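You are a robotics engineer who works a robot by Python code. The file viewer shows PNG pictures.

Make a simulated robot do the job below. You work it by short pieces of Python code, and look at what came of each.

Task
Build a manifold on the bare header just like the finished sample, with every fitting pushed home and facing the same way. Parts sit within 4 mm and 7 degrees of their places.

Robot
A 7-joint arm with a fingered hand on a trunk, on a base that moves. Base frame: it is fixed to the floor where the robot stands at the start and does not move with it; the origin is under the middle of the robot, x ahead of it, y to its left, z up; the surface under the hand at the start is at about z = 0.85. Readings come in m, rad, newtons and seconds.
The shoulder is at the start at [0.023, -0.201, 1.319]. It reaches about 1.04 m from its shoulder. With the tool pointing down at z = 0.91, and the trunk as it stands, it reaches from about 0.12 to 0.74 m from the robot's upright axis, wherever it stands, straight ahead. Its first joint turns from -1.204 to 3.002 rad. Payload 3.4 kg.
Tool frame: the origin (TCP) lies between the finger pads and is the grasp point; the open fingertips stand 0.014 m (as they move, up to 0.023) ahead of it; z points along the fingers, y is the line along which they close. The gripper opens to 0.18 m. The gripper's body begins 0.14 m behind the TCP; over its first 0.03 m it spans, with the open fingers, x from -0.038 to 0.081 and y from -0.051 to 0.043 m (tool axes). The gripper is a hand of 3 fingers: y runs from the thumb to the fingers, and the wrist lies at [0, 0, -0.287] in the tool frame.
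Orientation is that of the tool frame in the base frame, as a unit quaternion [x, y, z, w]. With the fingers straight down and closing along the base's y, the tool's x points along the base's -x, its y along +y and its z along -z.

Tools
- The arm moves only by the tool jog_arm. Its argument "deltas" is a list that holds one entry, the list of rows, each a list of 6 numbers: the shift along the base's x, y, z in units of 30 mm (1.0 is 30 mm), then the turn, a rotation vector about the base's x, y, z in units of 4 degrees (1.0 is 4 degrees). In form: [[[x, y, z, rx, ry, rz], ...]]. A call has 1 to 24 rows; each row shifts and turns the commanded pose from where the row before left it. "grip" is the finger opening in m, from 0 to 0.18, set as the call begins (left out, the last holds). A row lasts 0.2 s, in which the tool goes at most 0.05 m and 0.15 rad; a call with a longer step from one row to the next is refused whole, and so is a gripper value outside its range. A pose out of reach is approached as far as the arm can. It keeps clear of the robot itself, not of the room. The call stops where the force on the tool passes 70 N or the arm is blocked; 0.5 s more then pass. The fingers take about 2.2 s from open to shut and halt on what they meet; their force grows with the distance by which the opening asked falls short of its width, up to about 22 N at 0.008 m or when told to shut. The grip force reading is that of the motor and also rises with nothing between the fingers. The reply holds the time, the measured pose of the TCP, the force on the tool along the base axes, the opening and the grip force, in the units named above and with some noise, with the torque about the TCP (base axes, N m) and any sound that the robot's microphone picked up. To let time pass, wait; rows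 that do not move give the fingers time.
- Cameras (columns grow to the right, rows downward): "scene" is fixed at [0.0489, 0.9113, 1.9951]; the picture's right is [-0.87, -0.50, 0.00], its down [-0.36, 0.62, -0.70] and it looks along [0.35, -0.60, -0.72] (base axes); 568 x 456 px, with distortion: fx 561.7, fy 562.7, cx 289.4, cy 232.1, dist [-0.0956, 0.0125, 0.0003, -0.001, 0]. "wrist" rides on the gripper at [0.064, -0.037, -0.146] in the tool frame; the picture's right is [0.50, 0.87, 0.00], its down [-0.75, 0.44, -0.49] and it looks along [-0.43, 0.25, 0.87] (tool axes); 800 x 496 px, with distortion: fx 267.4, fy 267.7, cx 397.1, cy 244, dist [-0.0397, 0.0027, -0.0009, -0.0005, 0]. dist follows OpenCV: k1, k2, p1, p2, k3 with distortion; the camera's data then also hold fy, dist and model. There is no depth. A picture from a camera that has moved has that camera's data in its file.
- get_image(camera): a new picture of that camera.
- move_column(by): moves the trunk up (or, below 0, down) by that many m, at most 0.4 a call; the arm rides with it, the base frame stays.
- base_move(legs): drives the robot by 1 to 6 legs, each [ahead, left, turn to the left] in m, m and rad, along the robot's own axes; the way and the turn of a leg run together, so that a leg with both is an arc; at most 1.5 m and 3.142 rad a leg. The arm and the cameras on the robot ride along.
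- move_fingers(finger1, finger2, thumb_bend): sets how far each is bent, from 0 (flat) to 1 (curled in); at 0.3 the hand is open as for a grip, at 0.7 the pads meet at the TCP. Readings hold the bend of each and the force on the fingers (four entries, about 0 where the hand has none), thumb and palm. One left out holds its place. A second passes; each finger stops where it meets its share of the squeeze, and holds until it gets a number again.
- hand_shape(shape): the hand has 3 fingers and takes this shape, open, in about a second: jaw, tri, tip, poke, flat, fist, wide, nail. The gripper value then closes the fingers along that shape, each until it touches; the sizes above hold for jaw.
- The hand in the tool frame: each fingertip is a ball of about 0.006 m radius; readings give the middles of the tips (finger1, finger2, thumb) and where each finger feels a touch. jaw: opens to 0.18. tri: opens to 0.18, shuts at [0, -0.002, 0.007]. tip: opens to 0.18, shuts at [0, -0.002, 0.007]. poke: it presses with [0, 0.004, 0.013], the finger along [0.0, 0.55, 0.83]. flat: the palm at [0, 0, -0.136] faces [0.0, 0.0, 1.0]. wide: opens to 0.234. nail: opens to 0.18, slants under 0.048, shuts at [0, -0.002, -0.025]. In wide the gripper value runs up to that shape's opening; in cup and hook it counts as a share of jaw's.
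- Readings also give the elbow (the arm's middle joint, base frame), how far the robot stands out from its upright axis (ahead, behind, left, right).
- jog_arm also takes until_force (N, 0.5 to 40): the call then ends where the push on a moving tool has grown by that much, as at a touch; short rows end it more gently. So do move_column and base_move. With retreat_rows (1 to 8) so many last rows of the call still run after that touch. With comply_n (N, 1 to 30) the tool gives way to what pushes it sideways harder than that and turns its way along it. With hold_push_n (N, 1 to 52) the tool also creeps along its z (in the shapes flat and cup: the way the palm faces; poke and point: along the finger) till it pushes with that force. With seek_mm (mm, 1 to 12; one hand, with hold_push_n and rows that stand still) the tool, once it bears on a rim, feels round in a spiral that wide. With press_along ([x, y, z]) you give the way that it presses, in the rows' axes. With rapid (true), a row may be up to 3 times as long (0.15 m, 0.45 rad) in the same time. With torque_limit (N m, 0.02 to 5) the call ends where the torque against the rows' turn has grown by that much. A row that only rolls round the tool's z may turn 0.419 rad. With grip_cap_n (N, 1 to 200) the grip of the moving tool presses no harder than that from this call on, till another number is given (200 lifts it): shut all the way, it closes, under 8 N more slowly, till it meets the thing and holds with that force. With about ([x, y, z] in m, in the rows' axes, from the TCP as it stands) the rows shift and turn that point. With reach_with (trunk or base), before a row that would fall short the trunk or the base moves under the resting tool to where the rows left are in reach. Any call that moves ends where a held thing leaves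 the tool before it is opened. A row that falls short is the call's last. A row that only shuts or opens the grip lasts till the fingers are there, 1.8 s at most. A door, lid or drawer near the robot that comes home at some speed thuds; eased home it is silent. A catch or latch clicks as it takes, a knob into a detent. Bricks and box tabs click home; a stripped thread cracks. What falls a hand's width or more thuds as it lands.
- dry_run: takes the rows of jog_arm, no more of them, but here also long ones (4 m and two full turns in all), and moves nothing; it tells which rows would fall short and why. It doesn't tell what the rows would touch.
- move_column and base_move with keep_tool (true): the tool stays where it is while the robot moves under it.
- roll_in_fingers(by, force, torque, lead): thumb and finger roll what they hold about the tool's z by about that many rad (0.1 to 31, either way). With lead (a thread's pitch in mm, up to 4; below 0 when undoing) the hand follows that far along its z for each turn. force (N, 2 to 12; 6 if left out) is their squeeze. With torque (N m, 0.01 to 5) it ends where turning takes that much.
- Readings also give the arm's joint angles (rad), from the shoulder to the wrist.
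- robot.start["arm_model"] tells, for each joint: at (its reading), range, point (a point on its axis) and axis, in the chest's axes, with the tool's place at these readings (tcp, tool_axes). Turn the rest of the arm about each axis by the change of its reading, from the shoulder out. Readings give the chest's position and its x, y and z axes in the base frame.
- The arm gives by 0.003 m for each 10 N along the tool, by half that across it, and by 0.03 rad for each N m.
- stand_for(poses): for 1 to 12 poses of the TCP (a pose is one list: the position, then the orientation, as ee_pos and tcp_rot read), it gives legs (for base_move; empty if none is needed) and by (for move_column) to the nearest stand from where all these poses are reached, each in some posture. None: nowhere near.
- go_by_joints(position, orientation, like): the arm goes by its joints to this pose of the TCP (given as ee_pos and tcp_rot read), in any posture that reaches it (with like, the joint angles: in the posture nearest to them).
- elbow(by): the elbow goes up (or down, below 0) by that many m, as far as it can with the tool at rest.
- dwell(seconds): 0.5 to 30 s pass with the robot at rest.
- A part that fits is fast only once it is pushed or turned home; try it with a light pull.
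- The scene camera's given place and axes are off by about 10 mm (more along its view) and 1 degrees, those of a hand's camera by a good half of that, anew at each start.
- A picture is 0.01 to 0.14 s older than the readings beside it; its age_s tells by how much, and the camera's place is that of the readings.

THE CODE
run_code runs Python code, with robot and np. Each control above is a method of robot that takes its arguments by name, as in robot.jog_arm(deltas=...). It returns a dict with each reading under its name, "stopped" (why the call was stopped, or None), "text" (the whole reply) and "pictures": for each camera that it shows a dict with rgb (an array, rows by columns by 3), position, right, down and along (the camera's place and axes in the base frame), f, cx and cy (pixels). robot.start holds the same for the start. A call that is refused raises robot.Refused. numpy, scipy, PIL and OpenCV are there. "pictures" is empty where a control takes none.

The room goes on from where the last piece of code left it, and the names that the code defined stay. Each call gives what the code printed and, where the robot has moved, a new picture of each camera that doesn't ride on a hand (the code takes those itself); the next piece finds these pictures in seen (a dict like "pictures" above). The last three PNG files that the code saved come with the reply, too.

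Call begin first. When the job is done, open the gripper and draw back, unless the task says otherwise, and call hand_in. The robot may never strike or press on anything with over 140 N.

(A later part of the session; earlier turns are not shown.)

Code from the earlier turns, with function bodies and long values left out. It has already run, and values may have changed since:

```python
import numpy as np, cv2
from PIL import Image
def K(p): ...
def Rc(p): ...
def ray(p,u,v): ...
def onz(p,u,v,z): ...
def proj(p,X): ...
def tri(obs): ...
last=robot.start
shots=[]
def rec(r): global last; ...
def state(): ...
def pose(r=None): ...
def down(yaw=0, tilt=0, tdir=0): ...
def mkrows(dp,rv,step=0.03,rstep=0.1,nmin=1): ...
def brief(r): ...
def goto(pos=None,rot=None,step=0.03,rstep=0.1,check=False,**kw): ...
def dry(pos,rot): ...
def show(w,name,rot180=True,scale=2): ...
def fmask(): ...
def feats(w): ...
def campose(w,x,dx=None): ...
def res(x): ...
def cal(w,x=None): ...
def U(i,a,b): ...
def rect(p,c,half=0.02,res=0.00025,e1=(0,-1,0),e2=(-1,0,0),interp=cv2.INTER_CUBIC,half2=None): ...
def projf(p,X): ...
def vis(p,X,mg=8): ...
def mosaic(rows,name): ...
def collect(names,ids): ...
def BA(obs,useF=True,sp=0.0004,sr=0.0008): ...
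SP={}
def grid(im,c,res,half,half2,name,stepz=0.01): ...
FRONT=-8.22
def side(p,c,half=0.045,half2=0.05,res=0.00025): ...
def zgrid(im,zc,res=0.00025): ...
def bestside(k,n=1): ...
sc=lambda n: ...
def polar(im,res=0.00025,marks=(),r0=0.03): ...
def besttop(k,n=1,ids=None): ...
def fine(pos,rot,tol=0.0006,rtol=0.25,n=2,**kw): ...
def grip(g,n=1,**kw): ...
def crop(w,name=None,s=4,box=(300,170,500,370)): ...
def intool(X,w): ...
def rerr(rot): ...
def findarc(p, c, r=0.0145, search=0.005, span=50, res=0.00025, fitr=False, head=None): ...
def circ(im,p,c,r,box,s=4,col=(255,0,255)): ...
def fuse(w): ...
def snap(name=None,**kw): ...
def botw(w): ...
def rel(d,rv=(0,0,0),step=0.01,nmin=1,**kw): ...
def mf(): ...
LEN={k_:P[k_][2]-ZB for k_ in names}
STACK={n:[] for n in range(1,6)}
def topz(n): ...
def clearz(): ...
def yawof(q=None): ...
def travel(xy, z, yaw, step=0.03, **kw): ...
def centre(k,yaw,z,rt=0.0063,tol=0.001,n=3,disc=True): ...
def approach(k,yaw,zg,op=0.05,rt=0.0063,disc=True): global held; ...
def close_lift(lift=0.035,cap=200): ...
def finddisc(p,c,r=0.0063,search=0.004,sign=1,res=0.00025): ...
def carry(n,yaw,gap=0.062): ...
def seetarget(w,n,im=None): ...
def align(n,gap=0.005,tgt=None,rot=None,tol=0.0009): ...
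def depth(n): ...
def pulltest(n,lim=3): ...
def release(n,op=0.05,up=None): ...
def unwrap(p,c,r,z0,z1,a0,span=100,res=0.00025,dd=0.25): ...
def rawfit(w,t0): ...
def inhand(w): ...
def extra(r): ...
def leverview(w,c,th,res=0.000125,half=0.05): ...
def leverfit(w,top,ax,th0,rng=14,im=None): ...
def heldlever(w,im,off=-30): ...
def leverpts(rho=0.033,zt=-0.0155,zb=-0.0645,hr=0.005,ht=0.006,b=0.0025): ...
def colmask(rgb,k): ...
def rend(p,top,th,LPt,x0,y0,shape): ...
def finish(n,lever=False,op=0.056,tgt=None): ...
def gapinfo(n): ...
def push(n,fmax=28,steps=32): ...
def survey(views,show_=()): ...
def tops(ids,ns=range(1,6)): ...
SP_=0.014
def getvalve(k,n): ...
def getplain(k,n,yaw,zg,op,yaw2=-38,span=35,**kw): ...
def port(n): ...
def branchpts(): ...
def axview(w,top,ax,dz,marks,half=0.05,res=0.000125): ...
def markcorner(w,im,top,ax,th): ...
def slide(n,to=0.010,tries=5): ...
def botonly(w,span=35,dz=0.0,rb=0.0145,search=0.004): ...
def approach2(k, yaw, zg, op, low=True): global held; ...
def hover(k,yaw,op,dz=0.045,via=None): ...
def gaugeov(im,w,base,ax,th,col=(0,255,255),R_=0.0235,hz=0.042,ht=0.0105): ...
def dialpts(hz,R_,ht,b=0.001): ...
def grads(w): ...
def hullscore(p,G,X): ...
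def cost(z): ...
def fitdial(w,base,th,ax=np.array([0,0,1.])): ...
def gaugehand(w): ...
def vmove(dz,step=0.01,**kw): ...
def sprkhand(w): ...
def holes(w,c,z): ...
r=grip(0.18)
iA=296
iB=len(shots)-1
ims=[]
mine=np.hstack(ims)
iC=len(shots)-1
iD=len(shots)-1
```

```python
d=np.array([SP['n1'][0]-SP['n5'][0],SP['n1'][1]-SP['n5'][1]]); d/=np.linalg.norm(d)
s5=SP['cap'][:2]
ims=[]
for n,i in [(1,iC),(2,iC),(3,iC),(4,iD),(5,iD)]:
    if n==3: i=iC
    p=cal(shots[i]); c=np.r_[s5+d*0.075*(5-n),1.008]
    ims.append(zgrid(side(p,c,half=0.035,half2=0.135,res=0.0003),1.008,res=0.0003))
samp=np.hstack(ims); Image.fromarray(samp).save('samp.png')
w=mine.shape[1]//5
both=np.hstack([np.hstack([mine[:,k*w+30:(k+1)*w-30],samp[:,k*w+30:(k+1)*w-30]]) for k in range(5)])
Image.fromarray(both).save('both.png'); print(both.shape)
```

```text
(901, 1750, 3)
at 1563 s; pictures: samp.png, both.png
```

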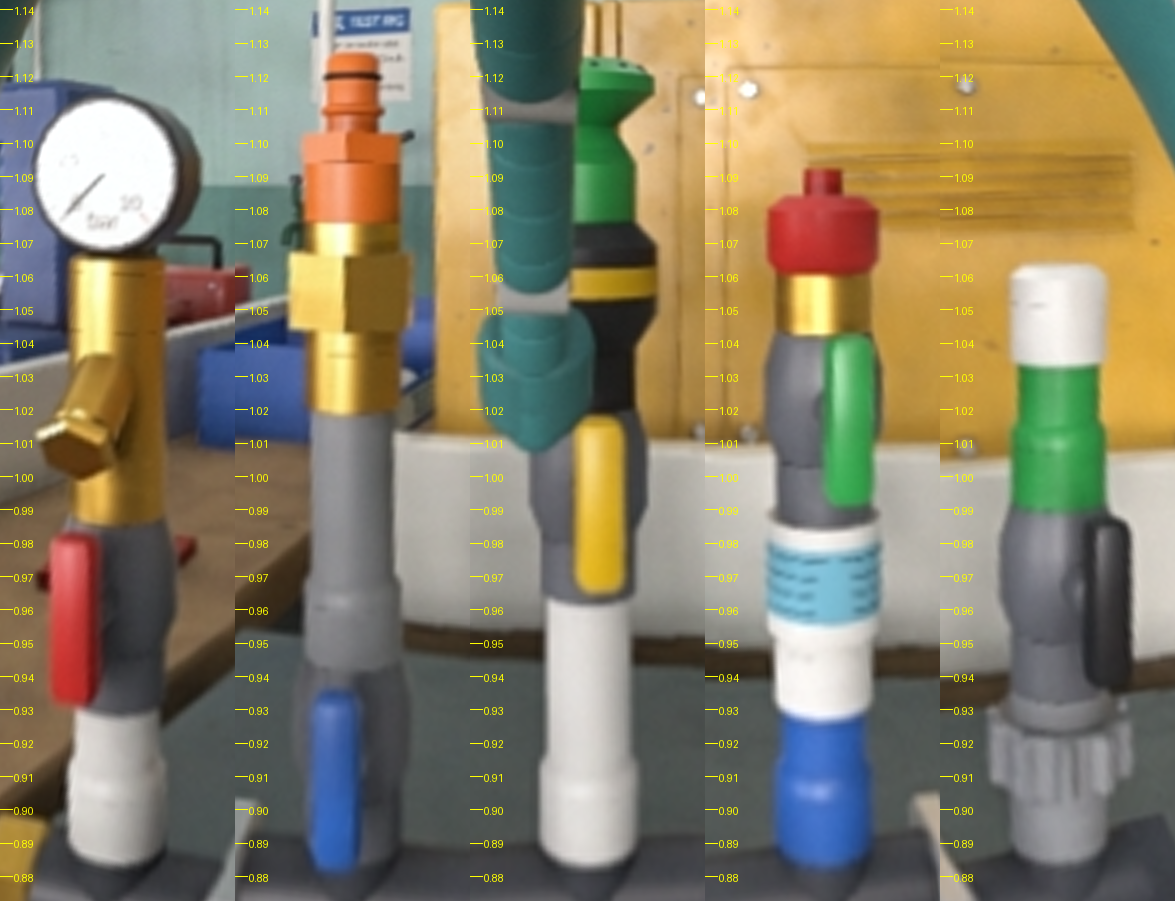

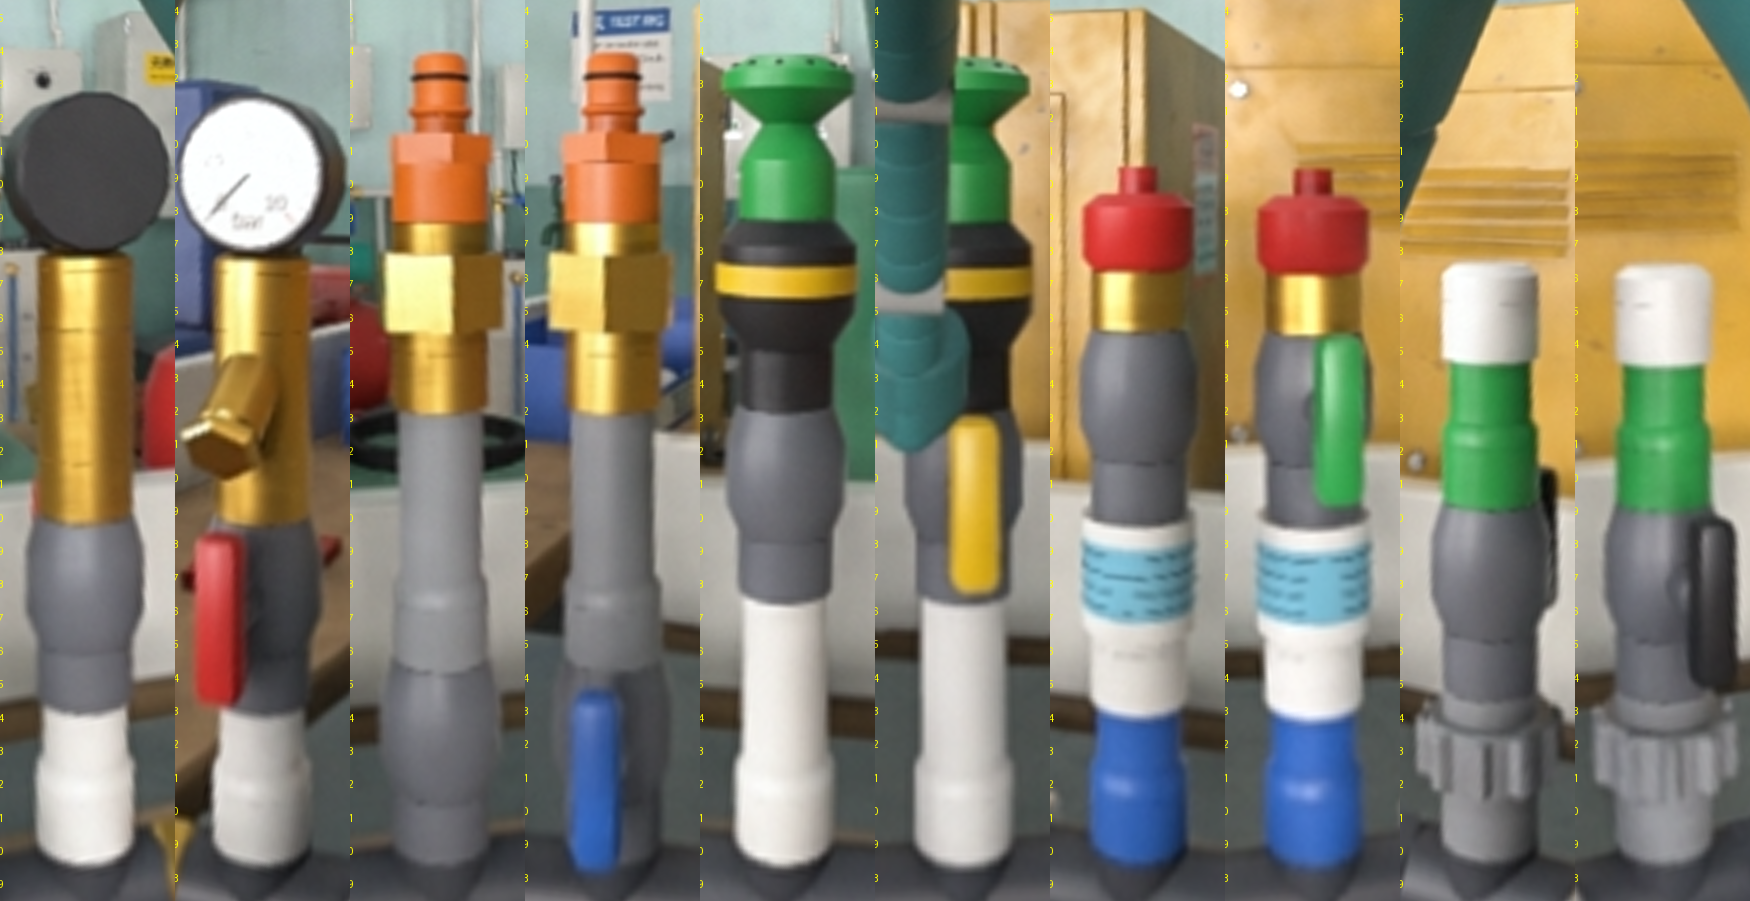

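```python
def safe(pos,rot,**kw):
    t=dry(pos,rot)
    if not t.startswith('every row'): raise RuntimeError(t)
    r=goto(pos,rot,**kw)
    if r['stopped'] or np.linalg.norm(pose()[0]-pos)>0.008: raise RuntimeError(r['text'])
safe((0.56,0.38,1.10),down(-30,15,0),step=0.02)
safe((0.58,0.30,1.21),down(-30),step=0.02)
safe((0.68,0.05,1.21),down(-38),step=0.025)
print(dry((0.86,-0.1,1.21),down(-38)))
print(dry((0.82,-0.1,1.21),down(-38,15,172)))
```

```text
would fall short: row 3 (row 3: the arm is stretched; short by 0.076 m and 0.0 rad; no clear posture reaches the last pose from here; it does with the base 0.2 m ahead and 0.0 to the left; it does with the tool turned by [0.07, -0.524, 0.0] rad about the base axes; with reach_with the robot looks for a place from which the rows are in reach)
fingertips at the last pose, as now bent (base frame): [[0.823, -0.01, 1.204], [0.956, -0.113, 1.204], [0.8, -0.176, 1.204]]
would fall short: row 2, 3 (row 2: the arm is stretched; short by 0.019 m and 0.017 rad; no clear posture reaches the last pose from here; it does with the base 0.2 m ahead and 0.0 to the left; with reach_with the robot looks for a place from which the rows are in reach)
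fingertips at the last pose, as now bent (base frame): [[0.783, -0.01, 1.216], [0.911, -0.113, 1.179], [0.76, -0.176, 1.216]]
at 1569 s; pictures: scene
```

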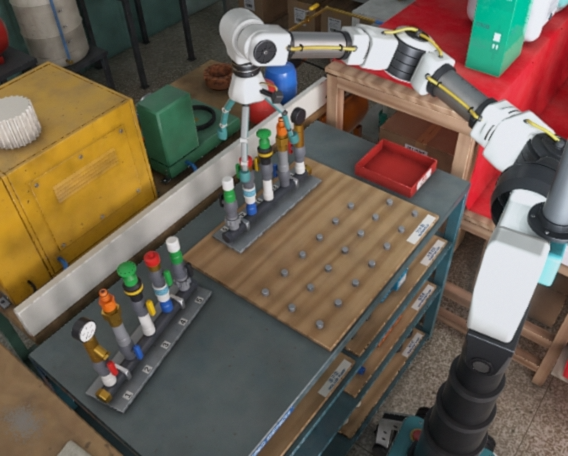

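```python
print(last['joint angles'] if 'joint angles' in last else last.keys())
print([ (j['range']) for j in robot.start['arm_model']['joints']] if 'joints' in robot.start['arm_model'] else robot.start['arm_model'])
for yaw in (60,100,130,-130,-170):
    print(yaw, dry((0.77,-0.1,1.19),down(yaw))[:260])
```

```text
[1.787, 0.489, -1.424, 1.471, 1.735, -1.829, 0.115]
{'at': [1.54235, 0.45693, -1.36293, 1.87745, 1.59471, -1.76523, -0.15202], 'range': [[-1.15192, 2.96706], [-0.40143, 2.56563], [-2.56563, 2.56563], [0.03491, 2.51327], [-2.86234, 2.86234], [-2.00713, 2.00713], [-3.00197, 3.00197]], 'point': [[0.0157, -0.1221, 0.0009], [0.0157, -0.1971, 0.0012], [0.1193, -0.248, -0.0013], [0.375, -0.3387, -0.0008], [0.4232, -0.2333, 0.022], [0.524, -0.0088, 0.0689], [0.5247, -0.0091, 0.0139]], 'axis': [[0.0, -1.0, 0.003], [-0.0252, -0.003, -0.9997], [0.8971, -0.4413, -0.0213], [-0.0664, -0.1823, 0.981], [0.1456, 0.9709, 0.1903], [0.9884, -0.1511, 0.0144], [0.0138, -0.005, -0.9999]], 'slides': [False, False, False, False, False, False, False], 'tcp': [0.5279, -0.0103, -0.2182], 'tool_axes': [[-0.9999, -0.0003, -0.0138], [-0.0003, 1.0, -0.005], [0.0138, -0.005, -0.9999]]}
60 every row is in reach
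fingertips at the last pose, as now bent (base frame): [[0.686, -0.148, 1.183], [0.77, -0.003, 1.184], [0.854, -0.148, 1.184]]
100 every row is in reach
fingertips at the last pose, as now bent (base frame): [[0.737, -0.191, 1.183], [0.708, -0.025, 1.183], [0.865, -0.083, 1.183]]
130 would fall short: row 10 (row 10: joint 7 at its end (1 is at the shoulder); short by 0.016 m and 0.262 rad; another posture of the arm reaches the last pose; with reach_with the robot looks for a place from which the rows are in reach)
fingertips at the last 
-130 every row is in reach
fingertips at the last pose, as now bent (base frame): [[0.861, -0.066, 1.183], [0.753, -0.195, 1.184], [0.695, -0.037, 1.184]]
-170 every row is in reach
fingertips at the last pose, as now bent (base frame): [[0.861, -0.132, 1.184], [0.696, -0.162, 1.184], [0.753, -0.004, 1.184]]
at 1569 s; pictures: scene
```

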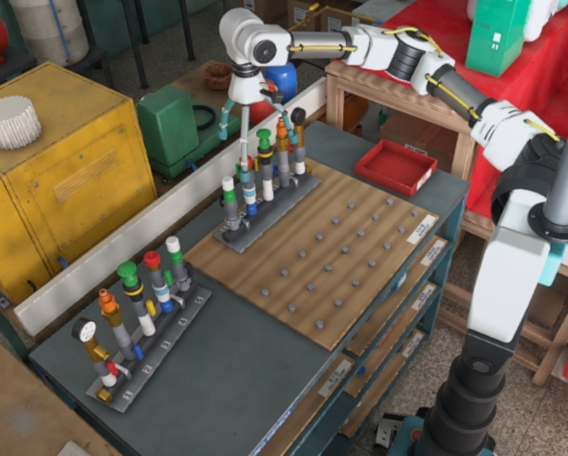

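```python
safe((0.72,0.02,1.21),down(30),step=0.025)
safe((0.78,0.0,1.20),down(100),step=0.025)
ids=[]
w=snap(); ids.append(len(shots)-1)
safe((0.78,-0.11,1.20),down(100),step=0.025)
w=snap('a.png'); ids.append(len(shots)-1)
safe((0.77,-0.22,1.20),down(100),step=0.025)
w=snap('b.png'); ids.append(len(shots)-1)
def ptop(n,k): 
    i=STACK[n].index(k); return np.r_[port(n)[:2],0.9206+sum(LEN[a]-SP_ for a in STACK[n][:i+1])]
for n,k in [(1,'vred'),(2,'vblue'),(3,'vyellow'),(4,'vgreen'),(5,'vblack')]:
    print(n,k,[tuple(np.round(leverfit(shots[i],ptop(n,k),np.array([0,0,1.]),FRONT),3)) for i in ids])
```

```text
Traceback (most recent call last):
  File "code109", line 7, in <module>
    safe((0.77,-0.22,1.20),down(100),step=0.025)
    ~~~~^^^^^^^^^^^^^^^^^^^^^^^^^^^^^^^^^^^^^^^^
  File "code107", line 3, in safe
    if not t.startswith('every row'): raise RuntimeError(t)
                                      ^^^^^^^^^^^^^^^^^^^^^
RuntimeError: would fall short: row 2 (row 2: joint 7 at its end (1 is at the shoulder); short by 0.036 m and 0.0 rad; another posture of the arm reaches the last pose; with reach_with the robot looks for a place from which the rows are in reach)
fingertips at the last pose, as now bent (base frame): [[0.737, -0.311, 1.192], [0.708, -0.146, 1.192], [0.866, -0.204, 1.192]]
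at 1579 s; pictures: scene, a.png
```

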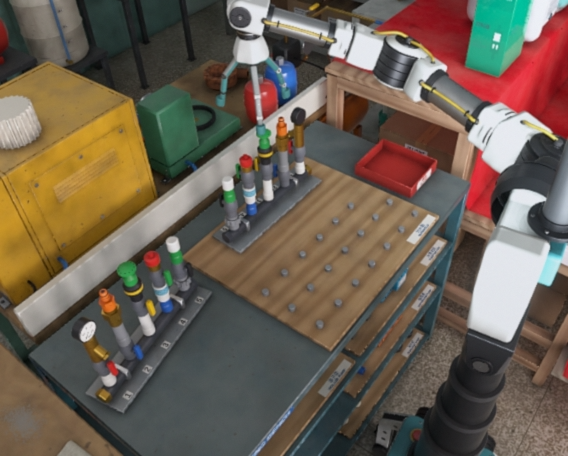

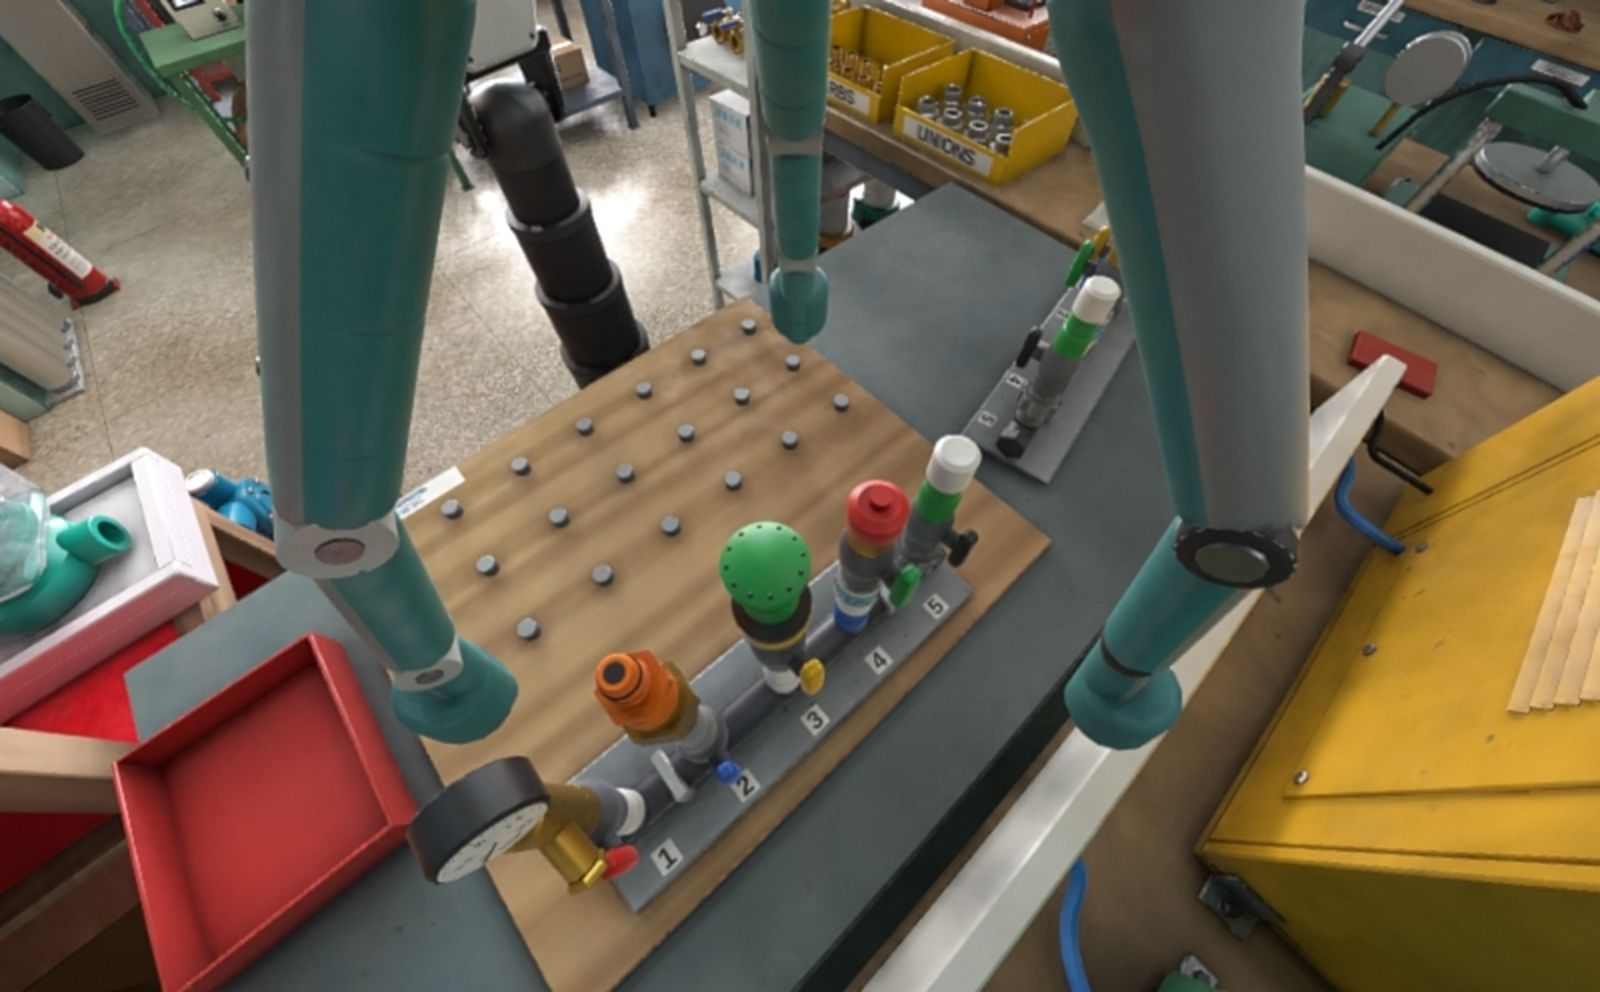

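```python
def ptop(n,k): 
    i=STACK[n].index(k); return np.r_[port(n)[:2],0.9206+sum(LEN[a]-SP_ for a in STACK[n][:i+1])]
for n,k in [(1,'vred'),(2,'vblue'),(3,'vyellow'),(4,'vgreen'),(5,'vblack')]:
    print(n,k,[np.round(leverfit(shots[i],ptop(n,k),np.array([0,0,1.]),FRONT),3).tolist() for i in ids])
# horizontal slices, aligned with header: up = FRONT
f=np.array([np.cos(np.radians(FRONT)),np.sin(np.radians(FRONT)),0]); e1=np.array([f[1],-f[0],0])
p=cal(shots[ids[1]]); out=[]
for n,z in [(1,1.1045),(1,1.025),(2,1.114),(2,1.08)]:
    im=rect(p,np.r_[port(n)[:2],z],0.05,0.00025,e1,-f).copy()
    cv2.line(im,(200,0),(200,400),(255,0,255),1); cv2.line(im,(0,200),(400,200),(255,0,255),1)
    out.append(im)
Image.fromarray(np.hstack(out)).save('m.png')
```

```text
1 vred [[-22.22, 0.0], [-6.47, 0.233]]
2 vblue [[-5.72, 0.243], [-6.72, 0.202]]
3 vyellow [[-6.22, 0.373], [-10.47, 0.332]]
4 vgreen [[-6.97, 0.221], [-11.47, 0.238]]
5 vblack [[-6.97, 0.229], [-11.72, 0.477]]
at 1579 s; pictures: m.png
```

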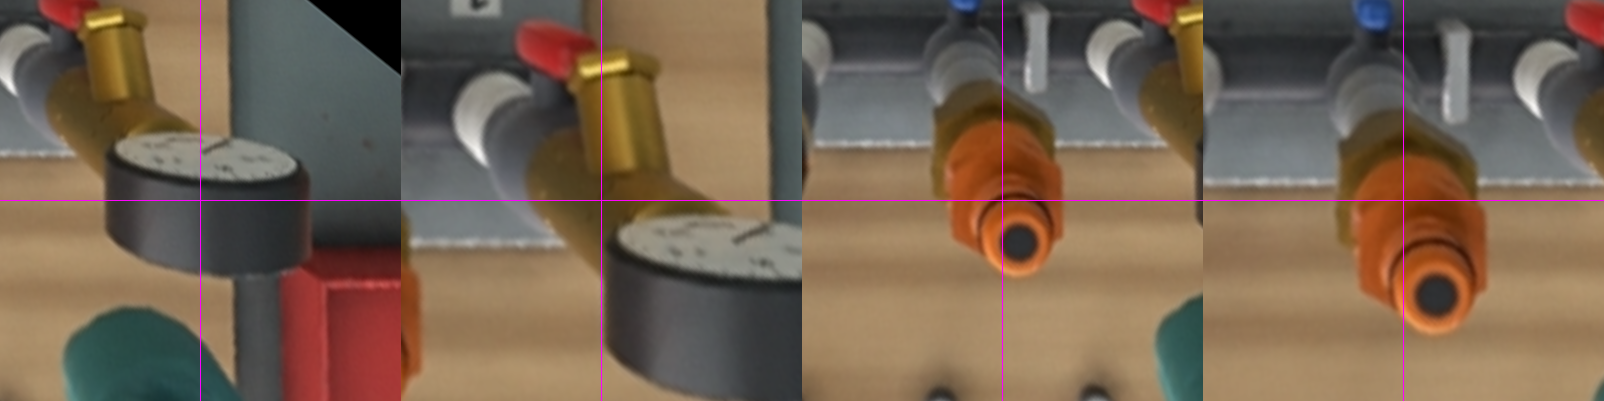

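```python
safe((0.70,-0.06,1.22),down(40),step=0.025)
safe((0.58,-0.05,1.21),down(-30),step=0.025)
safe((0.48,-0.05,1.18),down(-30),step=0.025)
r=robot.dwell(seconds=2); print(r['text'][:400])
w=snap('a.png')
```

```text
t: 1589.1
ee_pos: [0.4814, -0.0471, 1.1792]
tcp_rot: [0.261, 0.965, -0.001, -0.001]
wrist_force: [-0.5, 0.6, 0.5]
mean force: [0.01, -0.25, 0.06]
ft_torque: [-0.01, -0.02, -0.03]
opening: 0.1796
gripper_force: 0.1
shape: jaw
bend: [0.3, 0.3, 0.3]
finger forces: [0.0, 0.0, 0.0, 0.0, 0.0, 0.0]
fingertips: [[0.0841, 0.0478, 0.007], [-0.0841, 0.0482, 0.006], [0.0, -0.0973, 0.0074]]
joint angles: [1.98
at 1590 s; pictures: scene, a.png
```

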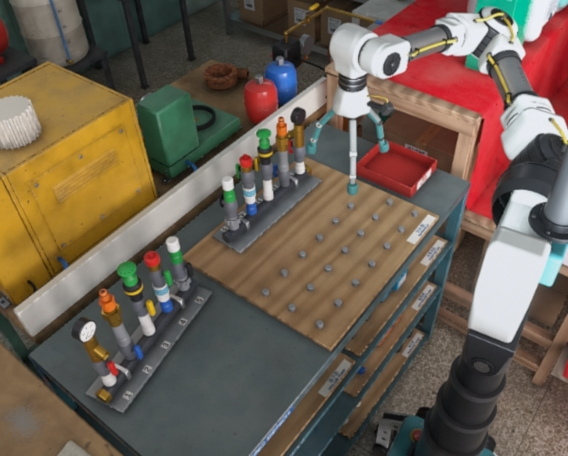

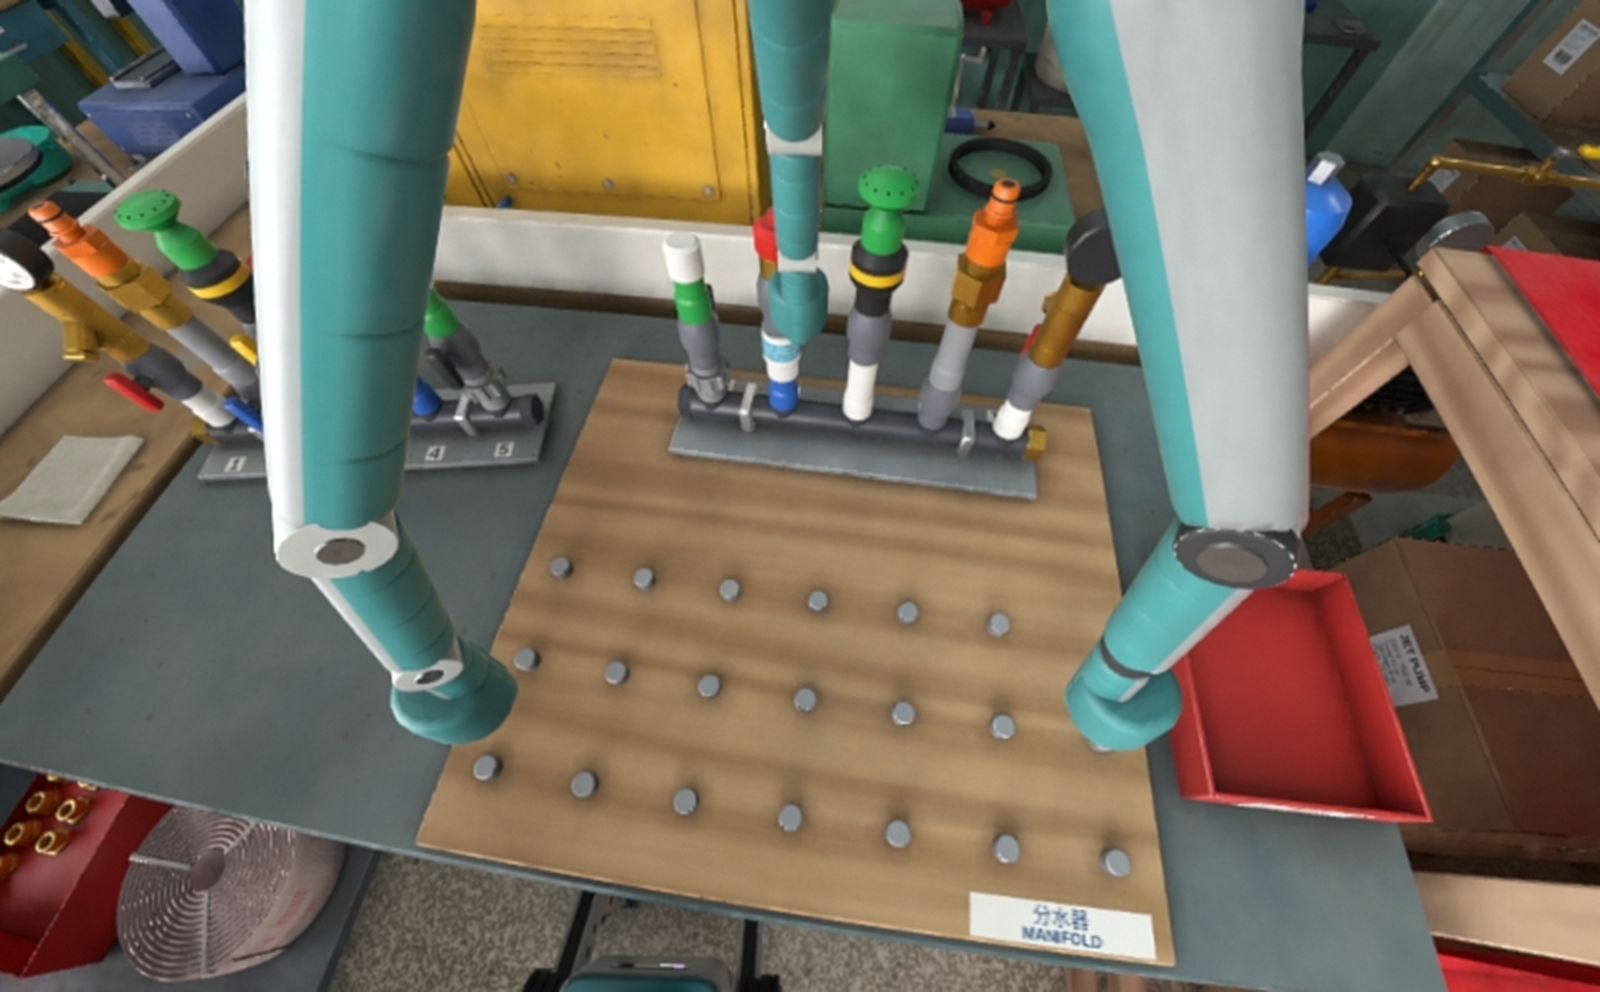

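Request:
hand_in()

```text
Handed in.
```

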